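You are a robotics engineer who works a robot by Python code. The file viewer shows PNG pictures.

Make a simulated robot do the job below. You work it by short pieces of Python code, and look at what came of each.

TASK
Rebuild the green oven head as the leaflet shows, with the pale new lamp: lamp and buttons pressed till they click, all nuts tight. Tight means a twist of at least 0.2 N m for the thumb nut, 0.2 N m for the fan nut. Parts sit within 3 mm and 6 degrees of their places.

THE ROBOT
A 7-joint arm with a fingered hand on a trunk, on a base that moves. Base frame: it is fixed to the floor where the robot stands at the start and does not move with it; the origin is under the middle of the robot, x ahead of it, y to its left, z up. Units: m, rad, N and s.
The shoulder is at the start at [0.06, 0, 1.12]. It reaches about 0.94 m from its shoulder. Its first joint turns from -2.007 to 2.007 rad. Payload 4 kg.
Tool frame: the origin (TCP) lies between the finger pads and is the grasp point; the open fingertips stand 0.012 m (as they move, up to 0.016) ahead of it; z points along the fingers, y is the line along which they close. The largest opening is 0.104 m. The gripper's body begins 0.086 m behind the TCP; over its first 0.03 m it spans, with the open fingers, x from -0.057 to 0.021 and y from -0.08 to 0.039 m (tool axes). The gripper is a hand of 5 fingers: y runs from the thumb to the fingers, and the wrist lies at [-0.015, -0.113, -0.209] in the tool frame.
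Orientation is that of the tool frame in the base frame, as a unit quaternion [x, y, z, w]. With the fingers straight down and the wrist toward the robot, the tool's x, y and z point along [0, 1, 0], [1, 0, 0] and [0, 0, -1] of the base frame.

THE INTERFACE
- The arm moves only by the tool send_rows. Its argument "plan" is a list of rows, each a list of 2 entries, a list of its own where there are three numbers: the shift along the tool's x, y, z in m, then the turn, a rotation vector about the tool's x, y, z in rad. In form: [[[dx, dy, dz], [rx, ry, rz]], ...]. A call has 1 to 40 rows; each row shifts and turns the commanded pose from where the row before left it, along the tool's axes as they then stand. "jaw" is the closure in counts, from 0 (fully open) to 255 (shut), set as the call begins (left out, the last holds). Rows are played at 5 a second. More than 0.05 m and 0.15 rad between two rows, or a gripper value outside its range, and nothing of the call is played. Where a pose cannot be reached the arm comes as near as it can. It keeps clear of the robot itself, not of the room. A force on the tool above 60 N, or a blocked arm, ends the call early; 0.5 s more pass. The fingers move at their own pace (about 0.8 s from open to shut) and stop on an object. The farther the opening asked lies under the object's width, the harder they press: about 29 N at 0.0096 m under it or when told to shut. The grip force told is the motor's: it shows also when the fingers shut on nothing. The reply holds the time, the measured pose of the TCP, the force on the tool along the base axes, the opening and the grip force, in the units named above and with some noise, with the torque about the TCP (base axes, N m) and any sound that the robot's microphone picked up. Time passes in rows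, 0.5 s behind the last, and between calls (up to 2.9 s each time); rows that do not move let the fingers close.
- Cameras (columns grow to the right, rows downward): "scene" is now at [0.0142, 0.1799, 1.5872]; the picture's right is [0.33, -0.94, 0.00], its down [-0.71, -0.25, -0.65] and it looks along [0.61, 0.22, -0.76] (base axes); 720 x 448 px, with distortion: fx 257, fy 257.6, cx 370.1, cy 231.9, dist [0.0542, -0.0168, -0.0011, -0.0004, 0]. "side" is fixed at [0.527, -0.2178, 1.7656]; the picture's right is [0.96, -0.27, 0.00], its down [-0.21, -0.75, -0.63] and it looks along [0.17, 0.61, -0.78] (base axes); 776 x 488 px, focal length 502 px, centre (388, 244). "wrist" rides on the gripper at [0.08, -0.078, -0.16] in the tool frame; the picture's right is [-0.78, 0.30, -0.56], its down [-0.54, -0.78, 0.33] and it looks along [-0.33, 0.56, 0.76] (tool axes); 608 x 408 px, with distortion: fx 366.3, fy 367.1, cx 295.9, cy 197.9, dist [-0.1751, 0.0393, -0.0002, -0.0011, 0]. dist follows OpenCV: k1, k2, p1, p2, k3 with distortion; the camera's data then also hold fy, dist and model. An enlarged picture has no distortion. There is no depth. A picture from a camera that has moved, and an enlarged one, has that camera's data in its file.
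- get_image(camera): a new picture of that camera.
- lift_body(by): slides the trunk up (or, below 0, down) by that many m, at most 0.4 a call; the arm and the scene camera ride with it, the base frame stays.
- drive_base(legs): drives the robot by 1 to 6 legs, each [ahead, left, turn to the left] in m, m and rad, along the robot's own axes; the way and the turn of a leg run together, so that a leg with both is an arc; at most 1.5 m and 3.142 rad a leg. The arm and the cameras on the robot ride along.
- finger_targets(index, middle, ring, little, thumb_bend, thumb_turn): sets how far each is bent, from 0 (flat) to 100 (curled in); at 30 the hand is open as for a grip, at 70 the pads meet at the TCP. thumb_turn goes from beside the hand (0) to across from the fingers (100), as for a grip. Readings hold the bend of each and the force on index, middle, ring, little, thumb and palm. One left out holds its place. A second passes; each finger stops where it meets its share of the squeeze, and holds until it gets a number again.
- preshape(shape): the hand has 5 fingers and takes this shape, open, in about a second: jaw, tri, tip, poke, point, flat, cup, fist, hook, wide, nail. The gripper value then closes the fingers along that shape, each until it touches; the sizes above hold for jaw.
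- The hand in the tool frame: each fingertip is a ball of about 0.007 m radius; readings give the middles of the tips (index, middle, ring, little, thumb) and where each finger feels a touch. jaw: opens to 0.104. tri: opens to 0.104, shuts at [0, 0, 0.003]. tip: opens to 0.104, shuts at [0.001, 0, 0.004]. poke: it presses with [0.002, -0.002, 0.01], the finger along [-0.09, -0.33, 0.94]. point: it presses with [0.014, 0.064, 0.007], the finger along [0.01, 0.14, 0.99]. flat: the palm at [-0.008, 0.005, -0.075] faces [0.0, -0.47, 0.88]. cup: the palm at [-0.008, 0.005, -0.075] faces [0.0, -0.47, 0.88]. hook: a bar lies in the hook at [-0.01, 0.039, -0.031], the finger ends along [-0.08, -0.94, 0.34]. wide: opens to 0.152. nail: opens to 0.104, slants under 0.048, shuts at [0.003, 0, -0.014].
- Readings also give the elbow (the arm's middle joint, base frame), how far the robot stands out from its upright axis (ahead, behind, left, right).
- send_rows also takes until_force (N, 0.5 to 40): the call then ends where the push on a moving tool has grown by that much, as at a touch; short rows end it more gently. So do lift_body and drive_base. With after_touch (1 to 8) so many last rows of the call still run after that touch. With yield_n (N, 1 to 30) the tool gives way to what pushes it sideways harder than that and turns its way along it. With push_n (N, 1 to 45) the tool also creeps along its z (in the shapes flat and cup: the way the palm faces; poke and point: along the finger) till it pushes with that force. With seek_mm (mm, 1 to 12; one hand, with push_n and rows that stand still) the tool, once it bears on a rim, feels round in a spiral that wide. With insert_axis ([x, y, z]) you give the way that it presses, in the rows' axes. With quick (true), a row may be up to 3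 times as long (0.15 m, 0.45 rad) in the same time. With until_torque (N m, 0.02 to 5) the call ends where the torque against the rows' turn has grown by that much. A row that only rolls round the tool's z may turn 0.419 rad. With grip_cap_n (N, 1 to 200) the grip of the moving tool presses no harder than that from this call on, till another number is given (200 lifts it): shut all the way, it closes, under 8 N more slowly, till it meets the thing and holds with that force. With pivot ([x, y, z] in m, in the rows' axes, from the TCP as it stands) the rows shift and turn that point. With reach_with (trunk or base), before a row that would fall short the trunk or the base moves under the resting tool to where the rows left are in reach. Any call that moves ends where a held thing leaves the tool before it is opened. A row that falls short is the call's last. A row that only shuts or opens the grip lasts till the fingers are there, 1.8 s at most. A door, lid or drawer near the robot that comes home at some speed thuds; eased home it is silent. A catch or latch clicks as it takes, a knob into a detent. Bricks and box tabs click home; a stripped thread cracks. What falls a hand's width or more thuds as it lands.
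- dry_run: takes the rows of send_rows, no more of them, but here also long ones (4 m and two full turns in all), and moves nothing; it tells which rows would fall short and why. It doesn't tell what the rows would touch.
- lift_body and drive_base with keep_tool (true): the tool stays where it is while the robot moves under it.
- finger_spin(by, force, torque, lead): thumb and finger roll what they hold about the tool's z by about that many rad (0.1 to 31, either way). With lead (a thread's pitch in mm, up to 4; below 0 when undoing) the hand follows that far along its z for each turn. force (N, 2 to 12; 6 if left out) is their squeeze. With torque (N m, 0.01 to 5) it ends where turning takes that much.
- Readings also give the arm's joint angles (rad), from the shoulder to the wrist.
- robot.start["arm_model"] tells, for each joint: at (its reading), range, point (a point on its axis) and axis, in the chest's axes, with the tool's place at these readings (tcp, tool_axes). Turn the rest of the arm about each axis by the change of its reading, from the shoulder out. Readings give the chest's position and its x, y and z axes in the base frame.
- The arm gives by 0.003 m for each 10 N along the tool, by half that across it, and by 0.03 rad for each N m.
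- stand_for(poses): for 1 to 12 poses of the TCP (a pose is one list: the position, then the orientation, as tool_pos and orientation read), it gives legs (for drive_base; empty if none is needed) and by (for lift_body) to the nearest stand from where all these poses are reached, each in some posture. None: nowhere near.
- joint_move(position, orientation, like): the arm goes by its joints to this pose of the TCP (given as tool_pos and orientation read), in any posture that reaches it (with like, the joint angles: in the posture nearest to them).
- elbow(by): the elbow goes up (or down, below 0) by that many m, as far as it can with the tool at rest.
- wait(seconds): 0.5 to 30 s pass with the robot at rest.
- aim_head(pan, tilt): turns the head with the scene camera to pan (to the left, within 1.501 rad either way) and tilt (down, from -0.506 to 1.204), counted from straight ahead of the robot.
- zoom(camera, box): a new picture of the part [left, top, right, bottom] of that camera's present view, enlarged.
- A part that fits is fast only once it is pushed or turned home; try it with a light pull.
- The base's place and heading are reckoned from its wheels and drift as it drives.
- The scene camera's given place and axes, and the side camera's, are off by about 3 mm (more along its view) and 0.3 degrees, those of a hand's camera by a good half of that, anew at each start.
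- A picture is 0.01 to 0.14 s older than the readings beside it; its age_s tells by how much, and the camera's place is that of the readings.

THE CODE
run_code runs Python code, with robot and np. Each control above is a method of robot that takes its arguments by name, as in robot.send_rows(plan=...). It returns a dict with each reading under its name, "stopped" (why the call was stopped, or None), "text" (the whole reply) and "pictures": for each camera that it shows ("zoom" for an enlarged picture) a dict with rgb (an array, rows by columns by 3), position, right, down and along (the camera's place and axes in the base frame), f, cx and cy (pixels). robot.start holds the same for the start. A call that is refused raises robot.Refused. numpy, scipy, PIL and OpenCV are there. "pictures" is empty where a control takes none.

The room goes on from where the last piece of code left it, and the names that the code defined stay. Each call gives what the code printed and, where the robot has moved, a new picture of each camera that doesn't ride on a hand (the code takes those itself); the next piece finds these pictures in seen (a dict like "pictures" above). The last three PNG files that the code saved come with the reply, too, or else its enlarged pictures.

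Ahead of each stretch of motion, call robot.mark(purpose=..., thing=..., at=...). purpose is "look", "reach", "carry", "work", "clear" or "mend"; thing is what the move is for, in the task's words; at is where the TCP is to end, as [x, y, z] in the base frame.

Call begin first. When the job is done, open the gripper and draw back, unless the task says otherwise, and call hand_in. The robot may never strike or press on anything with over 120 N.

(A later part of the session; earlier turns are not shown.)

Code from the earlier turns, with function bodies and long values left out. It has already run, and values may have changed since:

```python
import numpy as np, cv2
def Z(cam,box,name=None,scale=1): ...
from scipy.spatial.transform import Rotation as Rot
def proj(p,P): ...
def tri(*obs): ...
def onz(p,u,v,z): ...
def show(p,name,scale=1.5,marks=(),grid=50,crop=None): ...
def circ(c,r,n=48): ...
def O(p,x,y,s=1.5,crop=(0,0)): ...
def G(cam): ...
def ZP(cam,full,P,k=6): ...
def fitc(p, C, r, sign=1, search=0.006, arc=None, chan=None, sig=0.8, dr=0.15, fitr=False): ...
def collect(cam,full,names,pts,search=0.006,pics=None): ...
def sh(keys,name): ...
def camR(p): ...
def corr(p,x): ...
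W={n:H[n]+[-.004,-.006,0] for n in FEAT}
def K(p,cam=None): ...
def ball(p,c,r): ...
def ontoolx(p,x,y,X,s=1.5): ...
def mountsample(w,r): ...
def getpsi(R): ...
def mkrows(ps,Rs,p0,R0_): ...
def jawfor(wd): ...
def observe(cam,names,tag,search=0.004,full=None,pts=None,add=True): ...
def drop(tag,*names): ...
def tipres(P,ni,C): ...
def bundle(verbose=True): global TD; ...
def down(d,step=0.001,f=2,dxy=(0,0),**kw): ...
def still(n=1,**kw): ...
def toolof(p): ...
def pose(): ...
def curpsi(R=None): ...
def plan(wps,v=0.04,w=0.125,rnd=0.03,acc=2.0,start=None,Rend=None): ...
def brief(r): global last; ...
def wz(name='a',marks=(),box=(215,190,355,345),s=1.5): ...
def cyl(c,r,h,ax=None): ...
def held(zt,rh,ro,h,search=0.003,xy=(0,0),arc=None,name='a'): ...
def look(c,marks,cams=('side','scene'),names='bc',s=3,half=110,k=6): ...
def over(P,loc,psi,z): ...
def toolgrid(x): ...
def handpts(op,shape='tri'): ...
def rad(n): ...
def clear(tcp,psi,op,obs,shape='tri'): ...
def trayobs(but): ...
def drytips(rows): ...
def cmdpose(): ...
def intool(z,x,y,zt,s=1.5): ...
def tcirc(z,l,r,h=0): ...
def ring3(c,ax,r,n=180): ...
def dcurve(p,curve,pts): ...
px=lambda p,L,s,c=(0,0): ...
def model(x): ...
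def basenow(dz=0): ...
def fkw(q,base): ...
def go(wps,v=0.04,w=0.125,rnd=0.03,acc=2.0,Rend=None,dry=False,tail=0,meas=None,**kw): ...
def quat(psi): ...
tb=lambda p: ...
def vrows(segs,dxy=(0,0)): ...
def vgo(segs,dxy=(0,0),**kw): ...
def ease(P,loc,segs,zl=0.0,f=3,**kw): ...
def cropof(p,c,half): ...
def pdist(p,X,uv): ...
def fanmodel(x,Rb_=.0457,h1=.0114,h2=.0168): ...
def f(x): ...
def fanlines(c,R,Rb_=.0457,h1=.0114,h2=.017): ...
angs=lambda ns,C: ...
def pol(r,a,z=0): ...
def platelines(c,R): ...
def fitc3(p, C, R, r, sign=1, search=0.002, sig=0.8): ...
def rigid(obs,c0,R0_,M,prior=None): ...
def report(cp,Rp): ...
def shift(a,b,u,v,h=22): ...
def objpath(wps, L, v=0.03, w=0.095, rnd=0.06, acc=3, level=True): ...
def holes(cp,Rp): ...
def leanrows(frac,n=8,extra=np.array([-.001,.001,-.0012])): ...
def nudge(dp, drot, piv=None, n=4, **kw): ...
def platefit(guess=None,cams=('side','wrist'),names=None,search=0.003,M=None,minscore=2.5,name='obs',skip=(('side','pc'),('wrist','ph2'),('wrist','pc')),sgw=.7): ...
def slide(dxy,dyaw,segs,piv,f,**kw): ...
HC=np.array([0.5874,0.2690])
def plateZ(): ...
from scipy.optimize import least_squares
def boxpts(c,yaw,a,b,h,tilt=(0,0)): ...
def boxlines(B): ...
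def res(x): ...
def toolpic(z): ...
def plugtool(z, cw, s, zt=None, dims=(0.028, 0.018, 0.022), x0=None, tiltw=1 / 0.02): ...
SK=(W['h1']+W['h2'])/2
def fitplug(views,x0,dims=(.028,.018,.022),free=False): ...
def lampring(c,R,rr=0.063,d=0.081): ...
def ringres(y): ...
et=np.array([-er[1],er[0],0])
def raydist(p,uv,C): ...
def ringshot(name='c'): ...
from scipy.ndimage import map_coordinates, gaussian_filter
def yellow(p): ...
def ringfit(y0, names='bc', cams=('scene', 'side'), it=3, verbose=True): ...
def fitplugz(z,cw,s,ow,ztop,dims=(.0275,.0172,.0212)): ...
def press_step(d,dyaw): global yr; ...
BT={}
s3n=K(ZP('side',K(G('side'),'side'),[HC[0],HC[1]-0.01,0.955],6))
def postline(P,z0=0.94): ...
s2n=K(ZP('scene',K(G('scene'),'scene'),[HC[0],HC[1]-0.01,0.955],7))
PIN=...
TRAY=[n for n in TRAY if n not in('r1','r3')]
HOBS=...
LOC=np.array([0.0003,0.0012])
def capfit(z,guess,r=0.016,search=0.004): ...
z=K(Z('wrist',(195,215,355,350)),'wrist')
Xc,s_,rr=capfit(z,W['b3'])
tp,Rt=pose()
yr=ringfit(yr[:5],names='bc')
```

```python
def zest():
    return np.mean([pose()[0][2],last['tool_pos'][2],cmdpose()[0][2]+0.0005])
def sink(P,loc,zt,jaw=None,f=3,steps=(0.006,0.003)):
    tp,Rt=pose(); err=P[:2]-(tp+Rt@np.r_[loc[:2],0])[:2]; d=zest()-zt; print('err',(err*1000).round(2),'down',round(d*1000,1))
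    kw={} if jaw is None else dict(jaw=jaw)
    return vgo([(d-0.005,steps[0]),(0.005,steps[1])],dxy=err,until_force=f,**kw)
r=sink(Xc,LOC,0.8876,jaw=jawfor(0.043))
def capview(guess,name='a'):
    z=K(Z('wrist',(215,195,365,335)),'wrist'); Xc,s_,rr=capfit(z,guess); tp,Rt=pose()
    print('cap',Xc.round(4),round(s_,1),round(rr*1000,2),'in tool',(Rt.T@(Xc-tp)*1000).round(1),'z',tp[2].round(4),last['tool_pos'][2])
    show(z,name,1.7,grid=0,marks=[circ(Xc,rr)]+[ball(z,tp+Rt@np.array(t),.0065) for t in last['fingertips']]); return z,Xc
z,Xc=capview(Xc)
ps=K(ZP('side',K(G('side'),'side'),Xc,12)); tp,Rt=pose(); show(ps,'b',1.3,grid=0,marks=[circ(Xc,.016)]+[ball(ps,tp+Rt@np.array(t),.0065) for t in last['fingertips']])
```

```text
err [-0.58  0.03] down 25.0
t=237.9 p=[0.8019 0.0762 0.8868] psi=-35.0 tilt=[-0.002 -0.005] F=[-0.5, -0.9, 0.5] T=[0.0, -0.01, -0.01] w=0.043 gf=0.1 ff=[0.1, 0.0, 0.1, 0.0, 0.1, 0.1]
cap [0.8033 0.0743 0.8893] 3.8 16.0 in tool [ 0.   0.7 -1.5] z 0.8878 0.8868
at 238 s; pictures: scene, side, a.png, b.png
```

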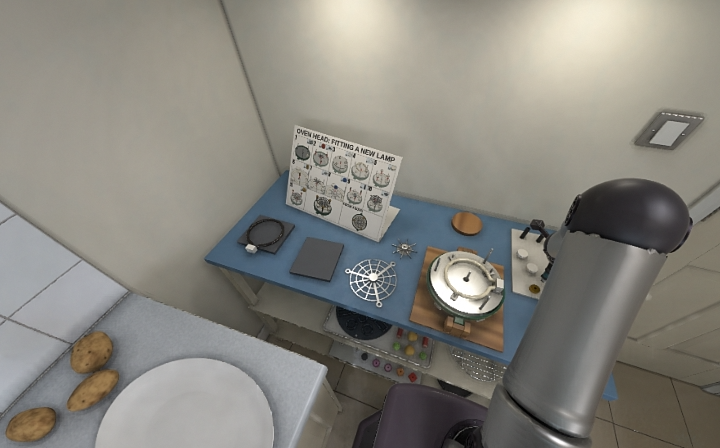

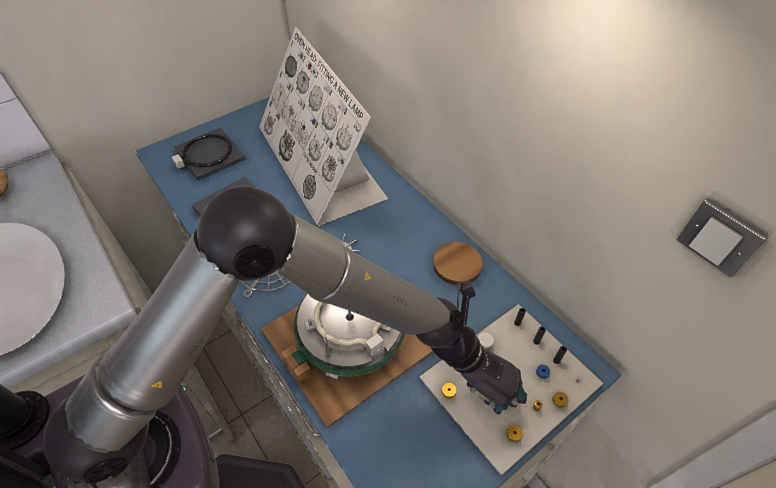

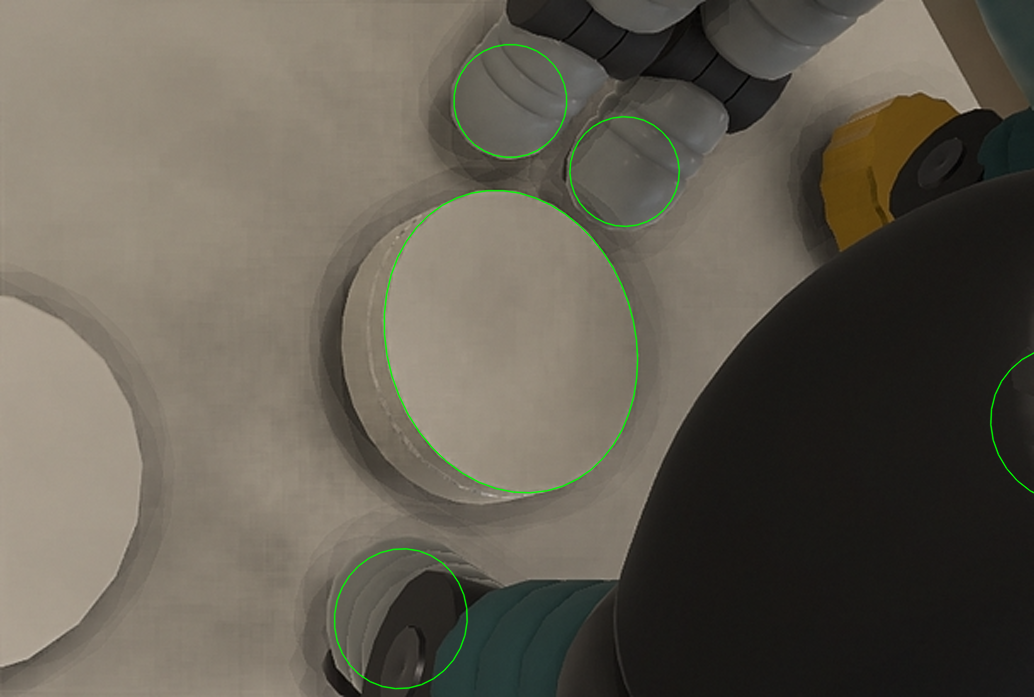

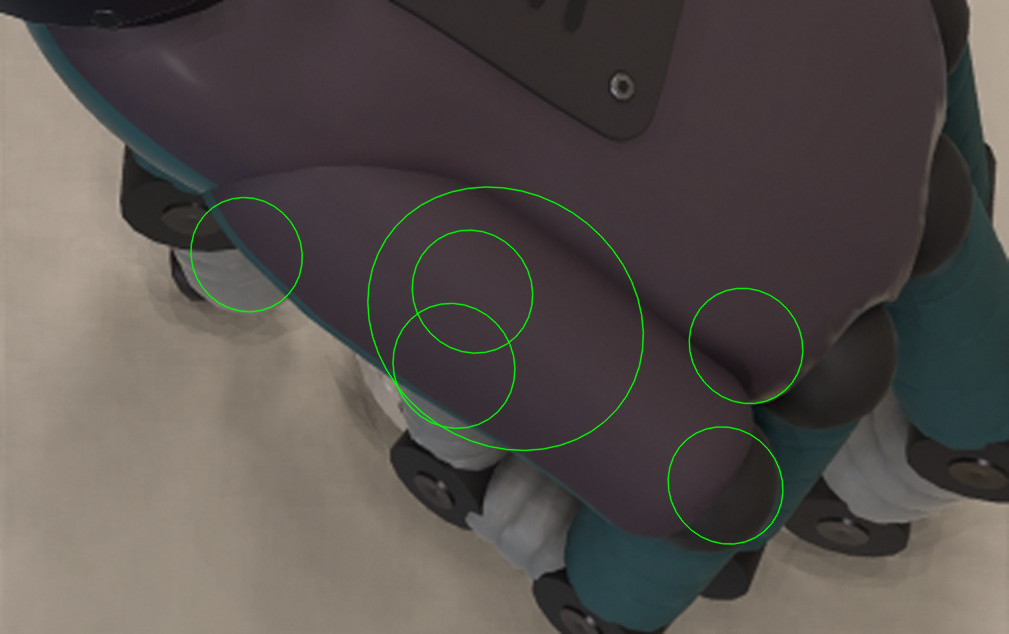

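```python
z_open=z
r=still(2,jaw=255,grip_cap_n=12)
print(r['fingertips'])
z,Xc=capview(Xc,'a')
def capfit5(z,L0,arcs=None):
    # full pose of the cap top in the tool frame from edge points of the top face
    q=toolpic(z); g=gaussian_filter(z['rgb'].astype(float).mean(2),0.8); x=np.r_[L0,0,0]; t=np.linspace(0,2*np.pi,80,endpoint=False)
    def P(x,r=0.0159): return x[:3]+np.stack([r*np.cos(t),r*np.sin(t),0*t],1)@Rot.from_rotvec([x[3],x[4],0]).as_matrix().T
    for it,sr in enumerate((8,4,3)):
        u=proj(q,P(x)); n=proj(q,P(x,0.017))-u; tt=np.roll(u,-1,0)-np.roll(u,1,0); nn=np.stack([tt[:,1],-tt[:,0]],1); nn*=np.sign((nn*n).sum(1))[:,None]/np.linalg.norm(nn,axis=1)[:,None]; s=np.arange(-sr,sr+.01,.25); ob=[]
        for i in range(len(t)):
            U=u[i]+np.outer(s,nn[i]); v=map_coordinates(g,[U[:,1],U[:,0]],order=1,mode='nearest'); d=-np.gradient(v)*4; j=d.argmax()
            if d[j]>2.0 and 0<j<len(s)-1: ob.append((i,U[j],nn[i]))
        def res(x):
            Q=proj(q,P(x)); return np.r_[[(Q[i]-U)@n for i,U,n in ob],x[3:]/0.2,(x[2]-L0[2])/0.002]
        sol=least_squares(res,x,x_scale=[.001]*3+[.01]*2,loss='cauchy',f_scale=0.6); x=sol.x
    print('cap in tool',(x[:3]*1000).round(2),'tilt',np.degrees(x[3:]).round(1),'n',len(ob),'med',np.median(np.abs(sol.fun)).round(2))
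    return x,[proj(q,np.vstack([P(x),P(x)[:1]]))]+[o[1] for o in ob]
x0,m=capfit5(z_open,[0,0.0007,-0.0015]); x1,m=capfit5(z,x0[:3]); show(z,'b',1.7,grid=0,marks=m)
```

```text
t=239.6 p=[0.8019 0.0762 0.8868] psi=-35.0 tilt=[-0.002 -0.005] F=[0.1, 0.5, 0.2] T=[0.01, 0.0, 0.01] w=0.0244 gf=11.7 ff=[4.8, 5.2, 0.0, 0.1, 10.1, 0.0]
   ! ['mean force: [0.07, -0.12, 0.17]', 'touch: [[0.0067, 0.0125, 0.0036], [-0.0084, 0.013, 0.0031], -, -, [-0.0011, -0.016, 0.0027]]']
[[0.0087, 0.0174, 0.0044], [-0.0089, 0.0182, 0.0041], [-0.0246, -0.0076, -0.061], [-0.036, -0.0071, -0.0661], [-0.0001, -0.0205, 0.0023]]
cap [0.8023 0.0738 0.8893] 3.2 16.24 in tool [-1.   0.1 -1.5] z 0.8878 0.8868
cap in tool [ 0.48  0.37 -2.2 ] tilt [ 0.  -0.2] n 78 med 0.25
cap in tool [ 0.01 -0.84 -3.34] tilt [-1.6 -0.4] n 76 med 0.32
at 240 s; pictures: scene, side, a.png, b.png
```

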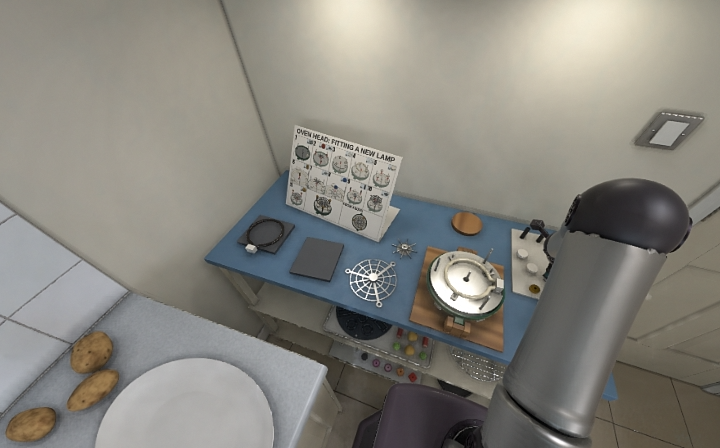

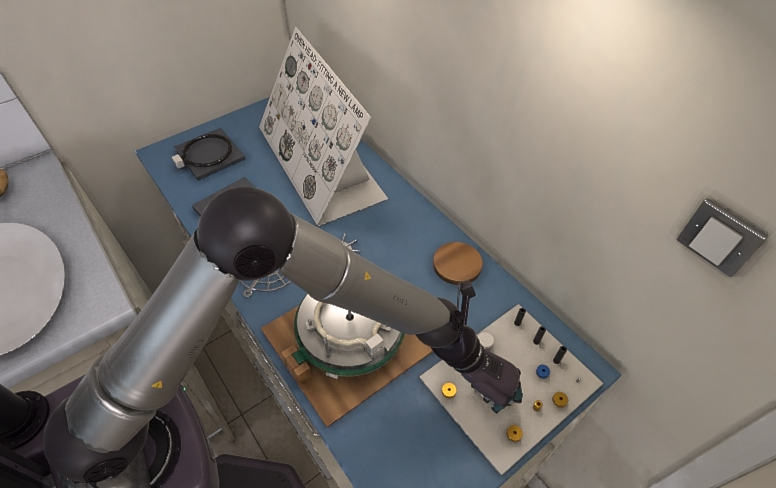

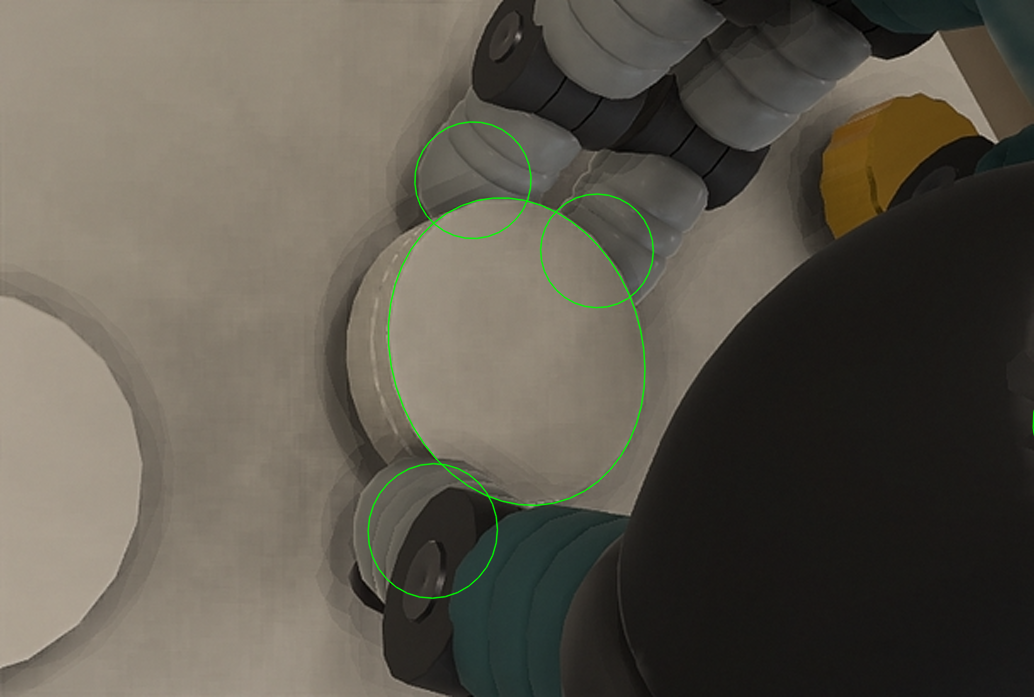

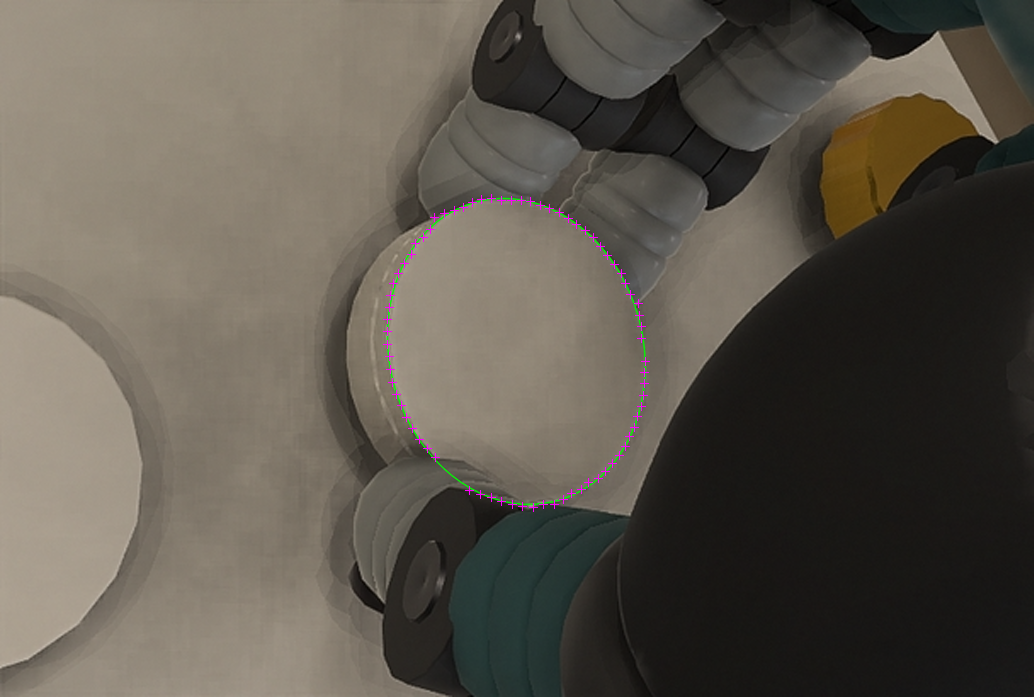

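```python
LB=np.array([-0.0003,-0.0003])
robot.mark(purpose='carry',thing='white button 1',at=[float(PIN['A'][0]),float(PIN['A'][1]),0.966])
tp,Rt=pose()
r=go([[tp[0],tp[1],0.93,-35],[tp[0]-0.05,tp[1]+0.05,1.03,-35],over(PIN['A'],LB,-35,1.035),over(PIN['A'],LB,-35,1.005)],v=0.03,rnd=0.03)
def hoverview(P,L0,box=(195,195,355,345)):
    z=K(Z('wrist',box),'wrist'); x,m=capfit5(z,L0); tp,Rt=pose(); print('z',tp[2].round(4),last['tool_pos'][2])
    show(z,'a',2,grid=0,marks=m[:1]+[circ(P,0.0013),circ(P-[0,0,0.015],0.0025)]); return z,x
z,xb=hoverview(PIN['A'],x1[:3])
def both(c,marks=(),k=14,s=1.4):
    out=[]
    for cam,n in(('side','b'),('scene','c')):
        p=K(ZP(cam,K(G(cam),cam),c,k)); show(p,n,s,grid=0,marks=marks); out.append(p)
    return out
tp,Rt=pose(); ps,pc_=both(PIN['A']+[0,0,0.02],[circ(PIN['A'],0.0013),circ(tp+Rt@xb[:3],0.016)])
```

```text
t=242.8 p=[0.6501 0.2286 1.0058] psi=-35.0 tilt=[ 0.002 -0.004] F=[0.3, -0.2, -0.6] T=[0.04, 0.03, 0.0] w=0.0243 gf=12.1 ff=[4.8, 6.2, 0.1, 0.0, 10.5, 0.0]
   ! ['touch: [[0.006, 0.0131, 0.0027], [-0.0089, 0.0129, 0.0039], -, -, [-0.0022, -0.0158, 0.0021]]']
   q [-0.201, 0.349, -0.019, 1.957, -0.897, 0.768, 1.796]
cap in tool [-0.14 -0.98 -3.69] tilt [-1.4 -0.2] n 76 med 0.25
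z 1.0056 1.0058
at 243 s; pictures: scene, side, a.png, b.png, c.png
```

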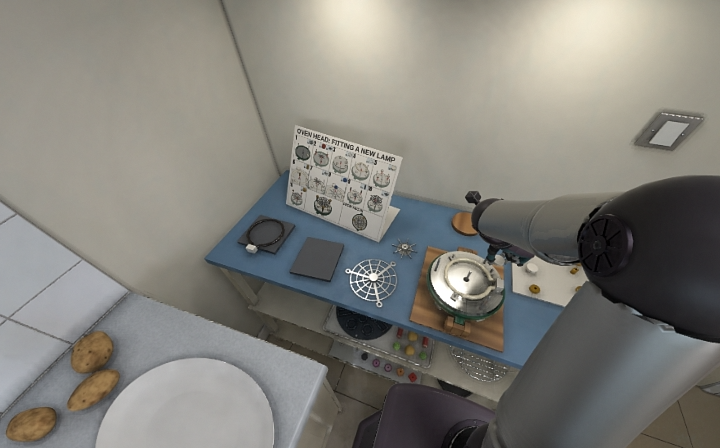

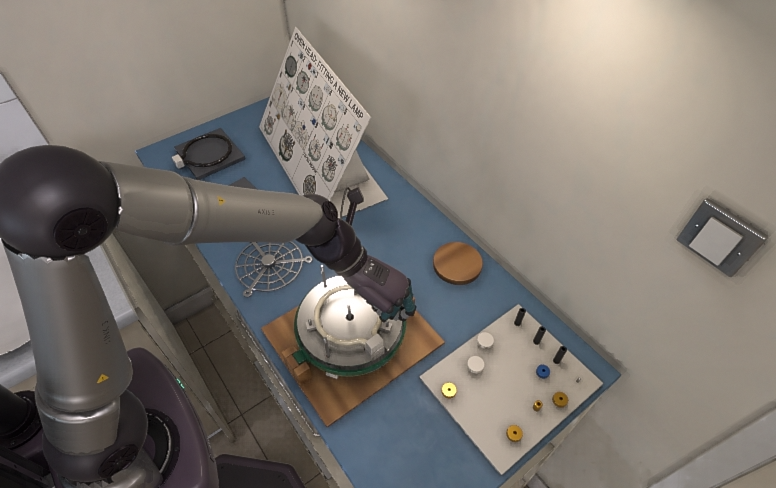

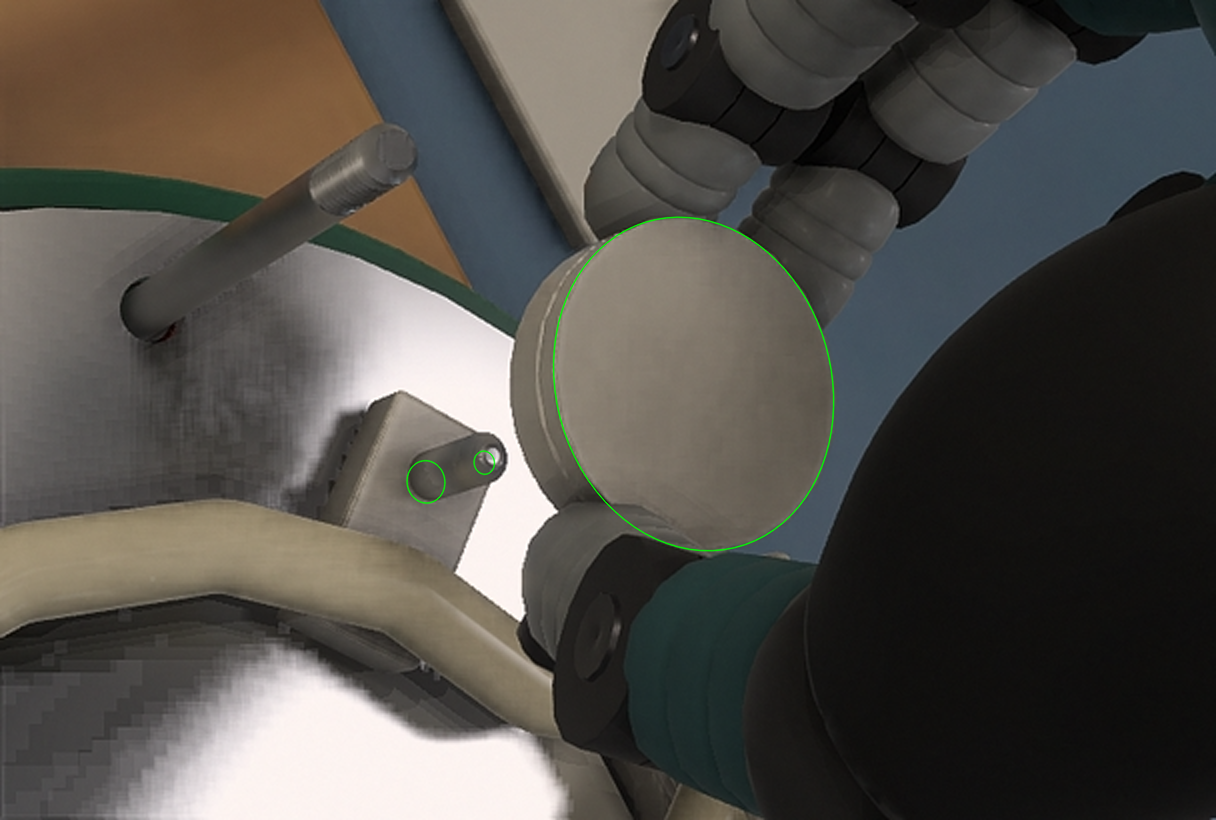

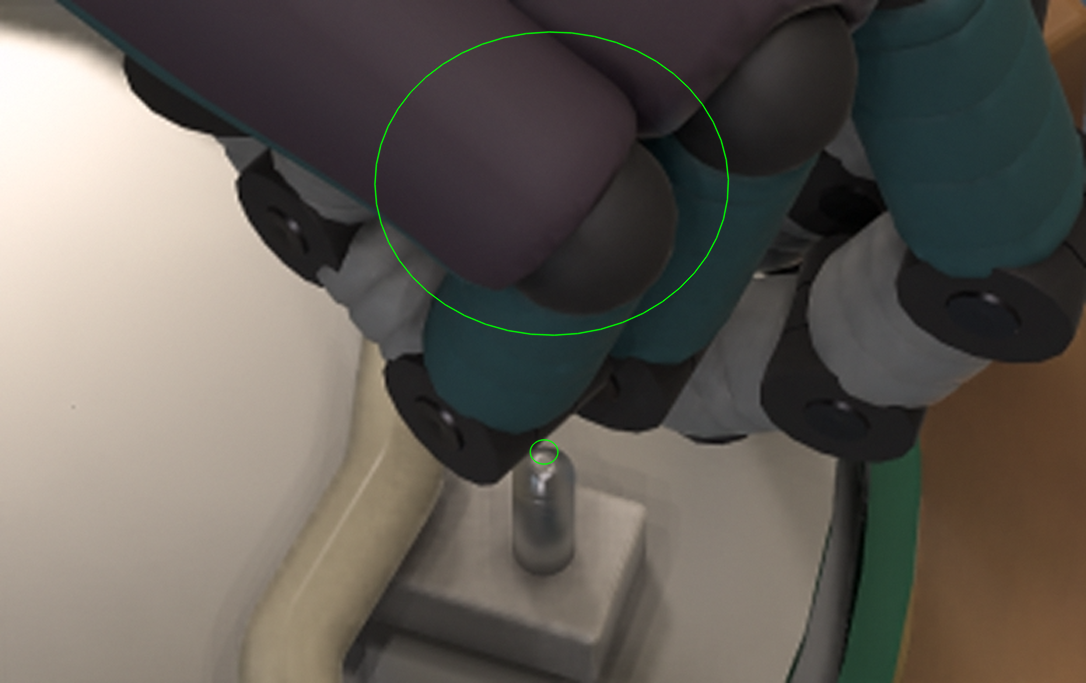

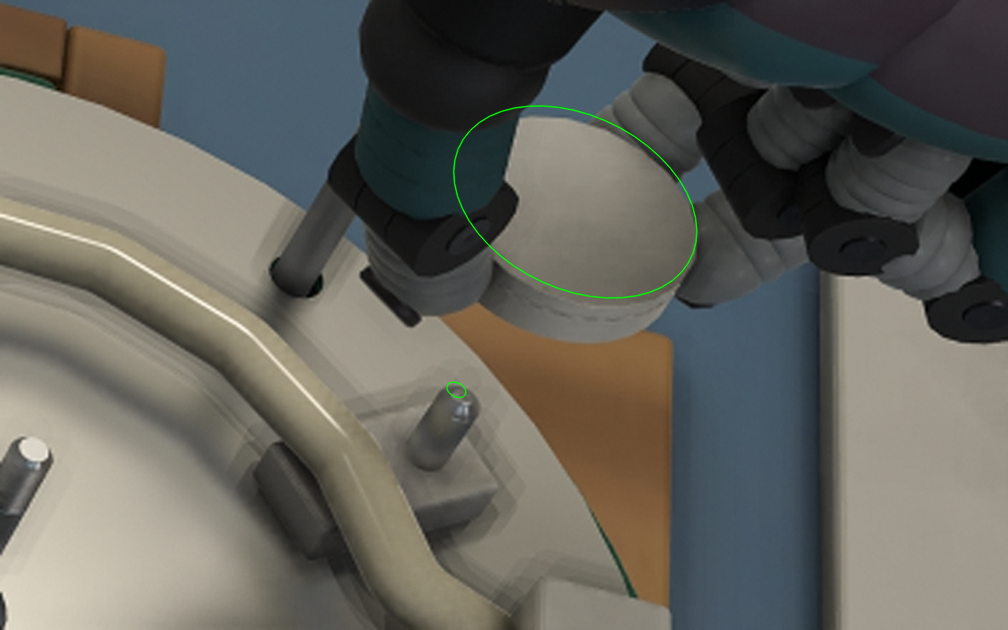

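```python
Pp,e=tri(O(z,493,456,2),O(pc_,463,394,1.4)); print('pin w+sc',Pp.round(4),e)
print('pin w+side',tri(O(z,493,456,2),O(ps,544,458,1.4)),'all',tri(O(z,493,456,2),O(ps,544,458,1.4),O(pc_,463,394,1.4)))
Cw=tp+Rt@xb[:3]; Xs,s_,_=fitc(pc_,Cw,0.0159,-1,0.004); print(s_)
Cc,e=tri((z,*proj(z,Cw)),(pc_,*proj(pc_,Xs))); print('cap',Cc.round(4),e,(Rt.T@(Cc-tp)*1000).round(2))
ax=Rt@Rot.from_rotvec([xb[3],xb[4],0]).as_matrix()@[0,0,1]; print('foot',(Cc+ax*0.02).round(4),'err',((Pp-(Cc+ax*0.02))*1000).round(2),ax)
show(pc_,'c',1.4,grid=0,marks=[circ(Xs,0.0159)])
```

```text
pin w+sc [0.6499 0.2264 0.9626] [0.00022986001505430562, 0.00022986001505427377]
pin w+side (array([0.6496, 0.2267, 0.9635]), [0.0003578884498872183, 0.0003578884498870375]) all (array([0.6496, 0.2267, 0.9632]), [0.00046650642032458514, 0.00032172097566898387, 0.0002591989472727048])
2.4257154057528765
cap [0.6506 0.2275 1.0075] [0.00015279334898975357, 0.0001527933489897881] [-0.99 -0.27 -1.91]
foot [0.6509 0.2271 0.9875] err [ -0.97  -0.66 -24.85] [ 0.0141 -0.0182 -0.9997]
at 243 s; pictures: c.png
```

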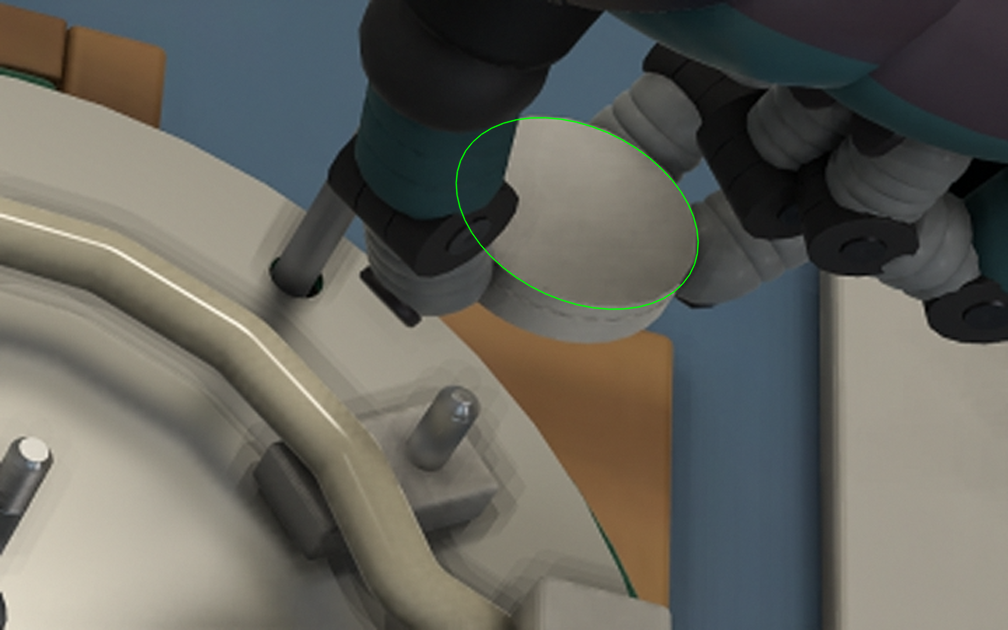

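```python
def lower(foot,ax,target,segs,f=3,dyaw=0,nb=3,**kw):
    pc,Rc=cmdpose(); pm,Rm=pose(); B=np.array(foot)+(pc-pm); rv=np.array([-ax[1],ax[0],np.radians(dyaw)]); dxy=np.array(target[:2])-foot[:2]; ps=[];Rs=[];zs=[]
    for d,step in segs:
        n=max(1,int(np.ceil(abs(d)/step-1e-6))); zs+=[d/n]*n
    for k,zz in enumerate(np.cumsum(zs)):
        t=min(1,(k+1)/nb); Q=Rot.from_rotvec(rv*t).as_matrix(); ps.append(B+Q@(pc-B)+np.r_[dxy,0]*t-[0,0,zz]); Rs.append(Q@Rc)
    rows=mkrows(ps,Rs,pc,Rc); t=robot.dry_run(plan=rows)['text']
    if not t.startswith('every'): raise RuntimeError(t)
    z0=last['tool_pos'][2]; r=brief(robot.send_rows(plan=rows,until_force=f,**kw)); print('   sunk',round((z0-r['tool_pos'][2])*1000,1),round((pm[2]-pose()[0][2])*1000,1)); return r
PIN['A']=Pp
r=lower(Cc+ax*0.02,ax,Pp,[(0.021,0.005),(0.008,0.002),(0.013,0.003)])
tp,Rt=pose(); z=K(Z('wrist',(195,195,355,345)),'wrist'); xb2,m=capfit5(z,xb[:3]); show(z,'a',2,grid=0,marks=m[:1])
ps,pc_=both(PIN['A'],[circ([Pp[0],Pp[1],0.968],0.016)])
```

```text
t=245.9 p=[0.649  0.2275 0.9636] psi=-35.0 tilt=[0.02  0.008] F=[1.1, -0.7, 2.1] T=[-0.03, 0.01, 0.02] w=0.0243 gf=11.8 ff=[5.2, 6.2, 0.1, 0.1, 10.3, 0.1]
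   ! ['touch: [[0.0055, 0.0135, 0.0031], [-0.0074, 0.0134, 0.0035], -, -, [-0.0022, -0.0153, 0.0025]]', 'heard: snap']
   sunk 42.2 40.2
cap in tool [ 0.45 -1.82 -5.8 ] tilt [-0.1  0.2] n 62 med 0.3
at 246 s; pictures: scene, side, a.png, b.png, c.png
```

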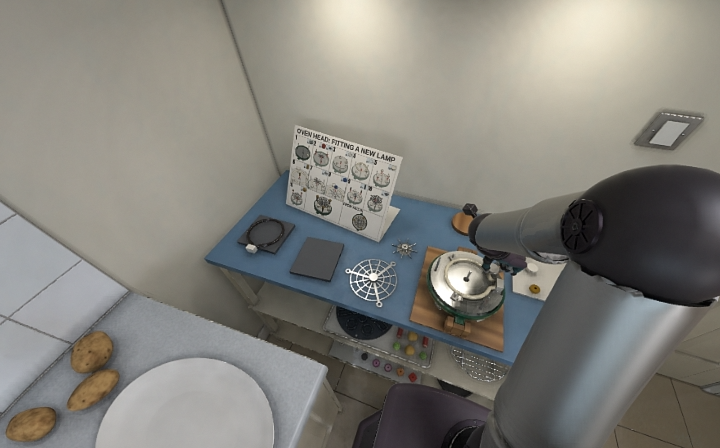

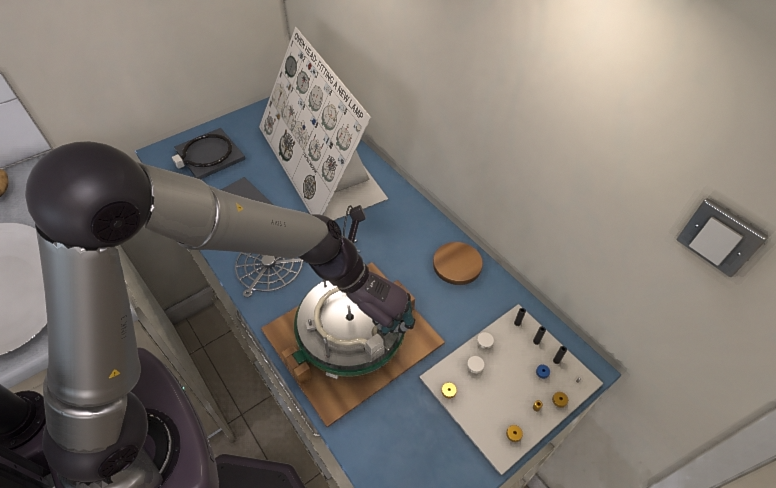

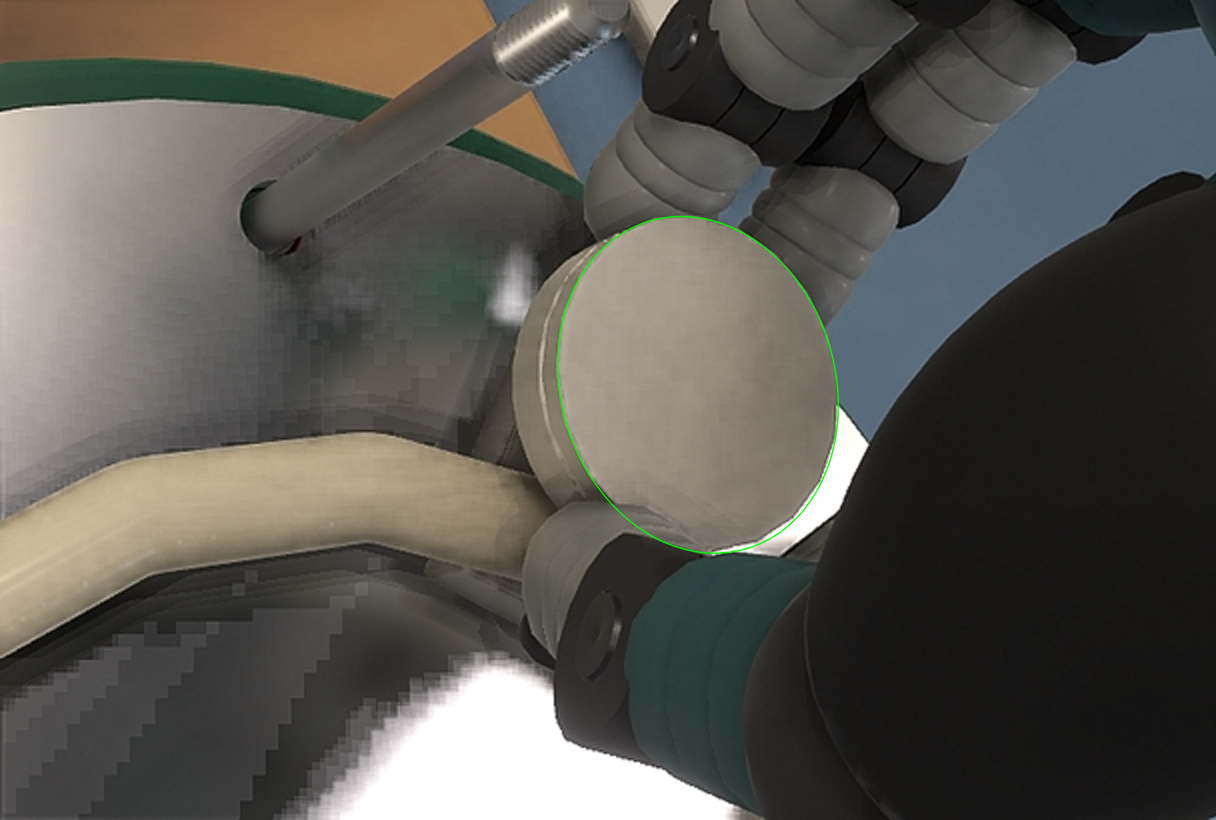

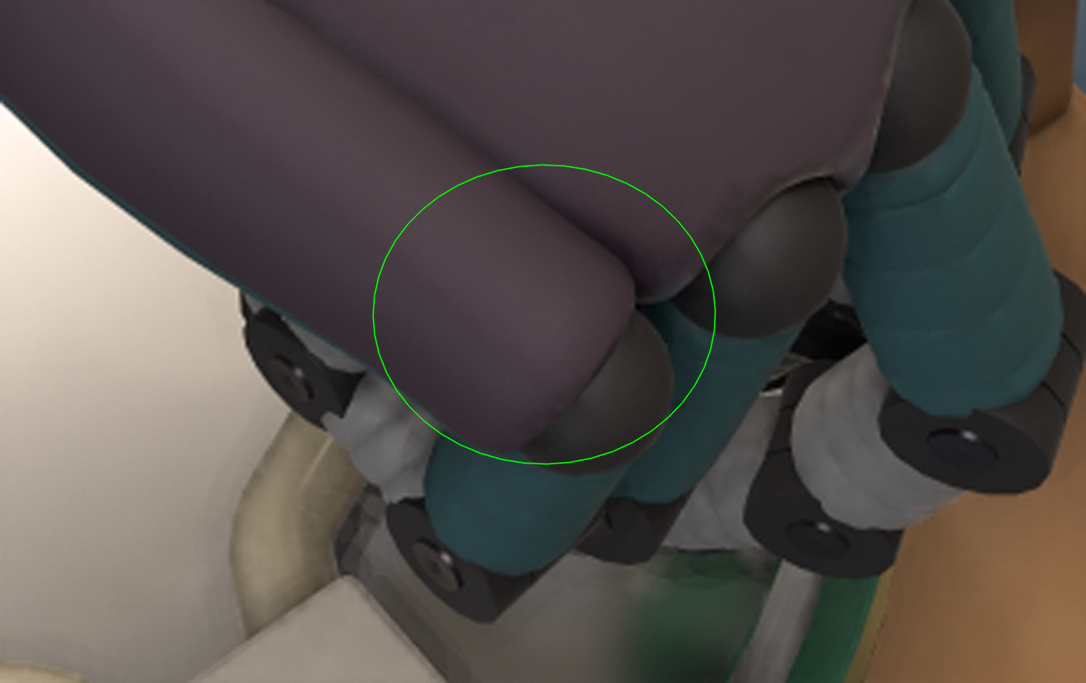

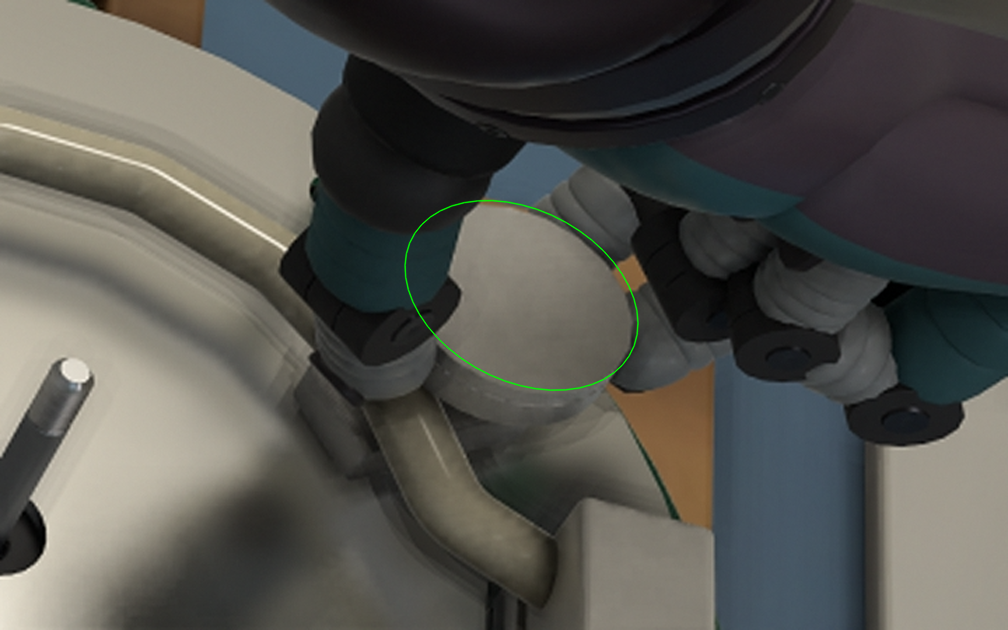

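```python
robot.mark(purpose='work',thing='white button 1',at=[0.649,0.2275,0.9645])
def tug(f=1.5,d=0.004):
    f0=np.mean([last['ft_force'][2]]); z0=last['tool_pos'][2]
    r=vgo([(-d,0.0008)],until_force=max(2.5,f0+f)); print('   rose',round((r['tool_pos'][2]-z0)*1000,1),'stopped',bool(r['stopped']),r.get('heard')); return r
r=tug()
if r['stopped'] and not r.get('heard'):
    robot.mark(purpose='clear',thing='white button 1',at=[0.649,0.2275,1.02])
    r=still(1,jaw=jawfor(0.042))
    tp,Rt=pose(); robot.mark(purpose='reach',thing='white button 2',at=[float(W['b2'][0]),float(W['b2'][1]),0.888])
    LOC=np.array([-0.0005,0.0])
    r=go([[tp[0],tp[1],1.03,-35],over(W['b2'],LOC,-35,0.99),over(W['b2'],LOC,-35,0.91)],v=0.03,rnd=0.035)
    z=K(Z('wrist',(195,215,355,350)),'wrist'); Xc,s_,rr=capfit(z,W['b2']); print(Xc,s_,rr)
    show(z,'a',1.5,grid=0,marks=[circ(Xc,rr)])
    s2=ringshot('c')
```

```text
t=247.7 p=[0.6494 0.2269 0.9656] psi=-35.0 tilt=[0.02  0.008] F=[-0.1, -0.5, -2.4] T=[-0.02, -0.04, 0.0] w=0.0235 gf=12.3 ff=[4.9, 6.1, 0.1, 0.0, 9.8, 0.0]
   ! ['touch: [[0.0072, 0.0131, 0.0026], [-0.0081, 0.0127, 0.0024], -, -, [-0.0002, -0.0162, 0.0016]]', "stopped in row 5: the force on the tool changed by as much as was asked; the commanded pose now lies on the row's line, as far along as the tool got"]
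   rose 2.0 stopped True None
t=249.1 p=[0.6507 0.2263 0.9649] psi=-35.0 tilt=[0.02  0.008] F=[0.2, 0.6, 0.3] T=[-0.04, 0.02, 0.01] w=0.0435 gf=0.1 ff=[0.0, 0.1, 0.0, 0.1, 0.0, 0.0]
   ! ['mean force: [-0.18, -0.3, -0.66]']
t=252.0 p=[0.7994 0.1368 0.909 ] psi=-34.8 tilt=[-0.001 -0.003] F=[0.5, 0.1, -0.1] T=[-0.01, 0.03, -0.02] w=0.0435 gf=0.0 ff=[0.0, 0.0, 0.0, 0.1, 0.1, 0.1]
   q [0.052, 0.768, -0.127, 1.616, -0.922, 0.483, 1.614]
[0.7981 0.1343 0.8893] 4.21545803917424 0.01579413432903186
at 252 s; pictures: scene, side, a.png, c.png
```

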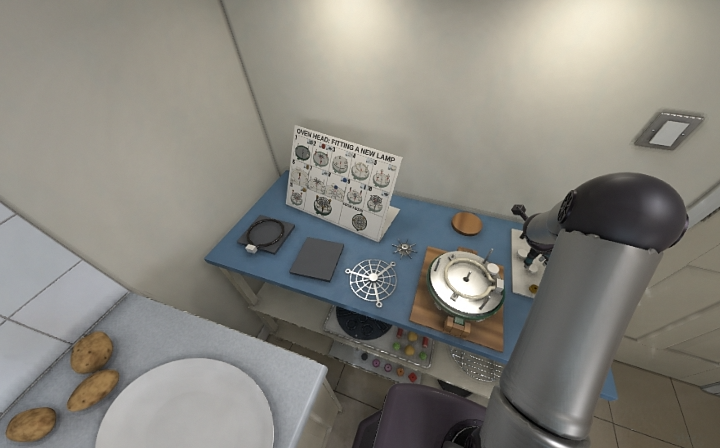

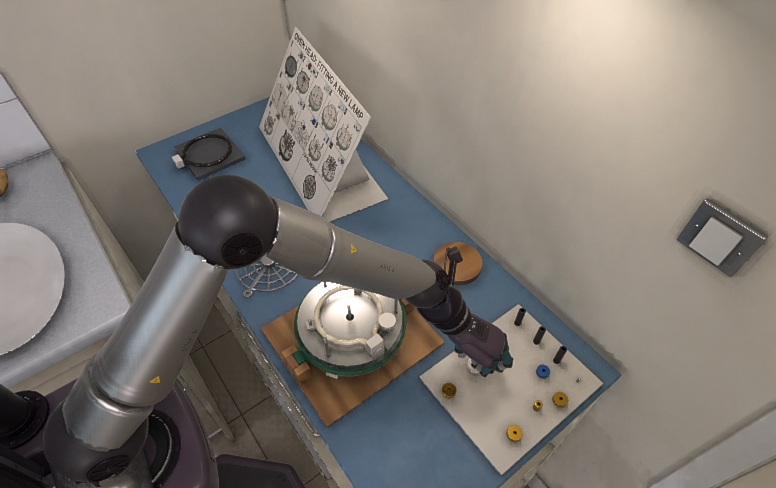

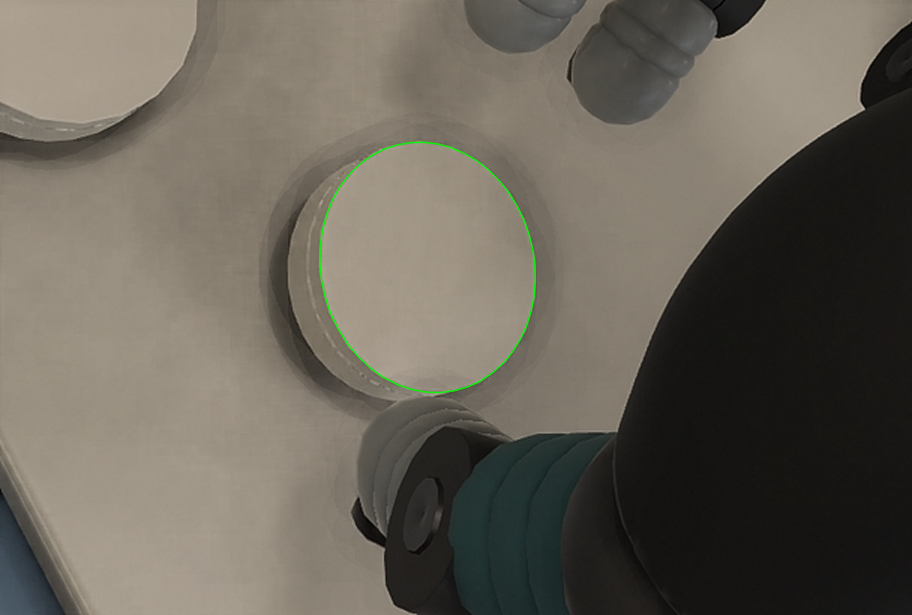

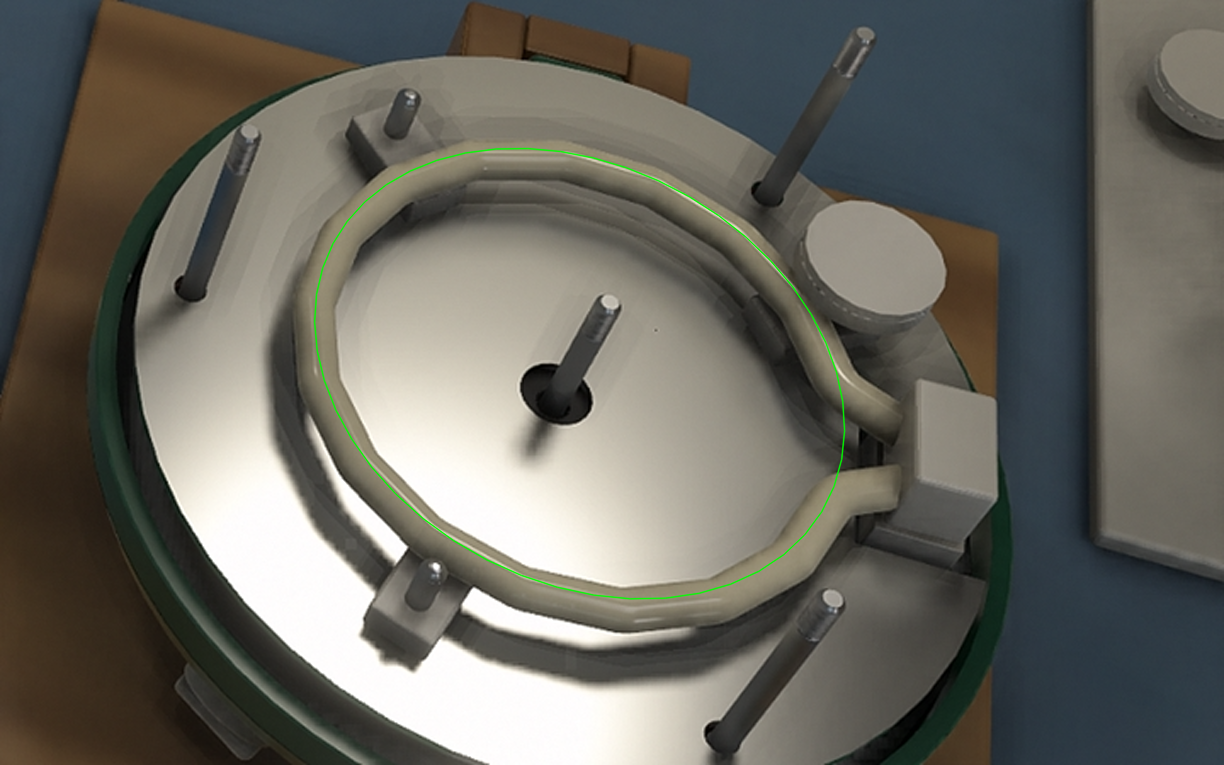

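```python
r=sink(Xc,LOC,0.8878)
z=K(Z('wrist',(215,195,365,335)),'wrist'); x0,m=capfit5(z,[0,0,-0.0015])
assert np.linalg.norm(x0[:2]-LOC)<0.0022 and not r['stopped']
r=still(2,jaw=255,grip_cap_n=12)
z=K(Z('wrist',(215,195,365,335)),'wrist'); x1,m=capfit5(z,x0[:3]); show(z,'a',1.5,grid=0,marks=m)
tp,Rt=pose(); LB=np.array([-0.0008,-0.0003])
PIN['C']=np.array([0.5121,0.2686,0.9627])
for a in(-110,-35):
    go([[tp[0],tp[1],0.93,-35],[tp[0]-0.06,tp[1]+0.03,1.04,-35+(a+35)*0.2],over(PIN['C'],LB,a,1.045),over(PIN['C'],LB,a,1.005)],v=0.035,rnd=0.03,dry=True)
```

```text
err [-0.99  0.54] down 21.8
t=253.5 p=[0.7973 0.134  0.8885] psi=-34.8 tilt=[-0.001 -0.003] F=[-0.1, -0.2, 0.0] T=[-0.02, 0.05, 0.0] w=0.0435 gf=0.0 ff=[0.0, 0.0, 0.1, 0.0, 0.1, 0.1]
cap in tool [-0.03  0.35 -1.04] tilt [0.2 0.1] n 77 med 0.27
t=255.1 p=[0.7973 0.1338 0.8886] psi=-34.8 tilt=[-0.001 -0.003] F=[-0.3, -0.8, -0.3] T=[-0.02, 0.04, 0.0] w=0.0256 gf=8.1 ff=[2.2, 4.2, 0.0, 0.1, 6.7, 0.1]
   ! ['mean force: [0.06, 0.03, -0.02]', 'touch: [[0.0062, 0.0138, 0.0041], [-0.0069, 0.0146, 0.0033], -, -, [-0.0018, -0.0157, 0.0033]]']
cap in tool [-0.02 -1.14 -1.13] tilt [-0.   0.7] n 68 med 0.28
16 every row is in reach
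fingertips at the last pose, as now bent (base frame): [[0.515, 0.248, 1.001], [0.498, 0.254, 1.001], [0.491, 0.283, 1.065], [0.481, 0.287, 1.071], [0.52, 0.288, 1.002]]
15 every row is in reach
fingertips at the last pose, as now bent (base frame): [[0.532, 0.266, 1.001], [0.522, 0.251, 1.001], [0.492, 0.252, 1.065], [0.486, 0.243, 1.071], [0.494, 0.281, 1.002]]
at 255 s; pictures: scene, side, a.png
```

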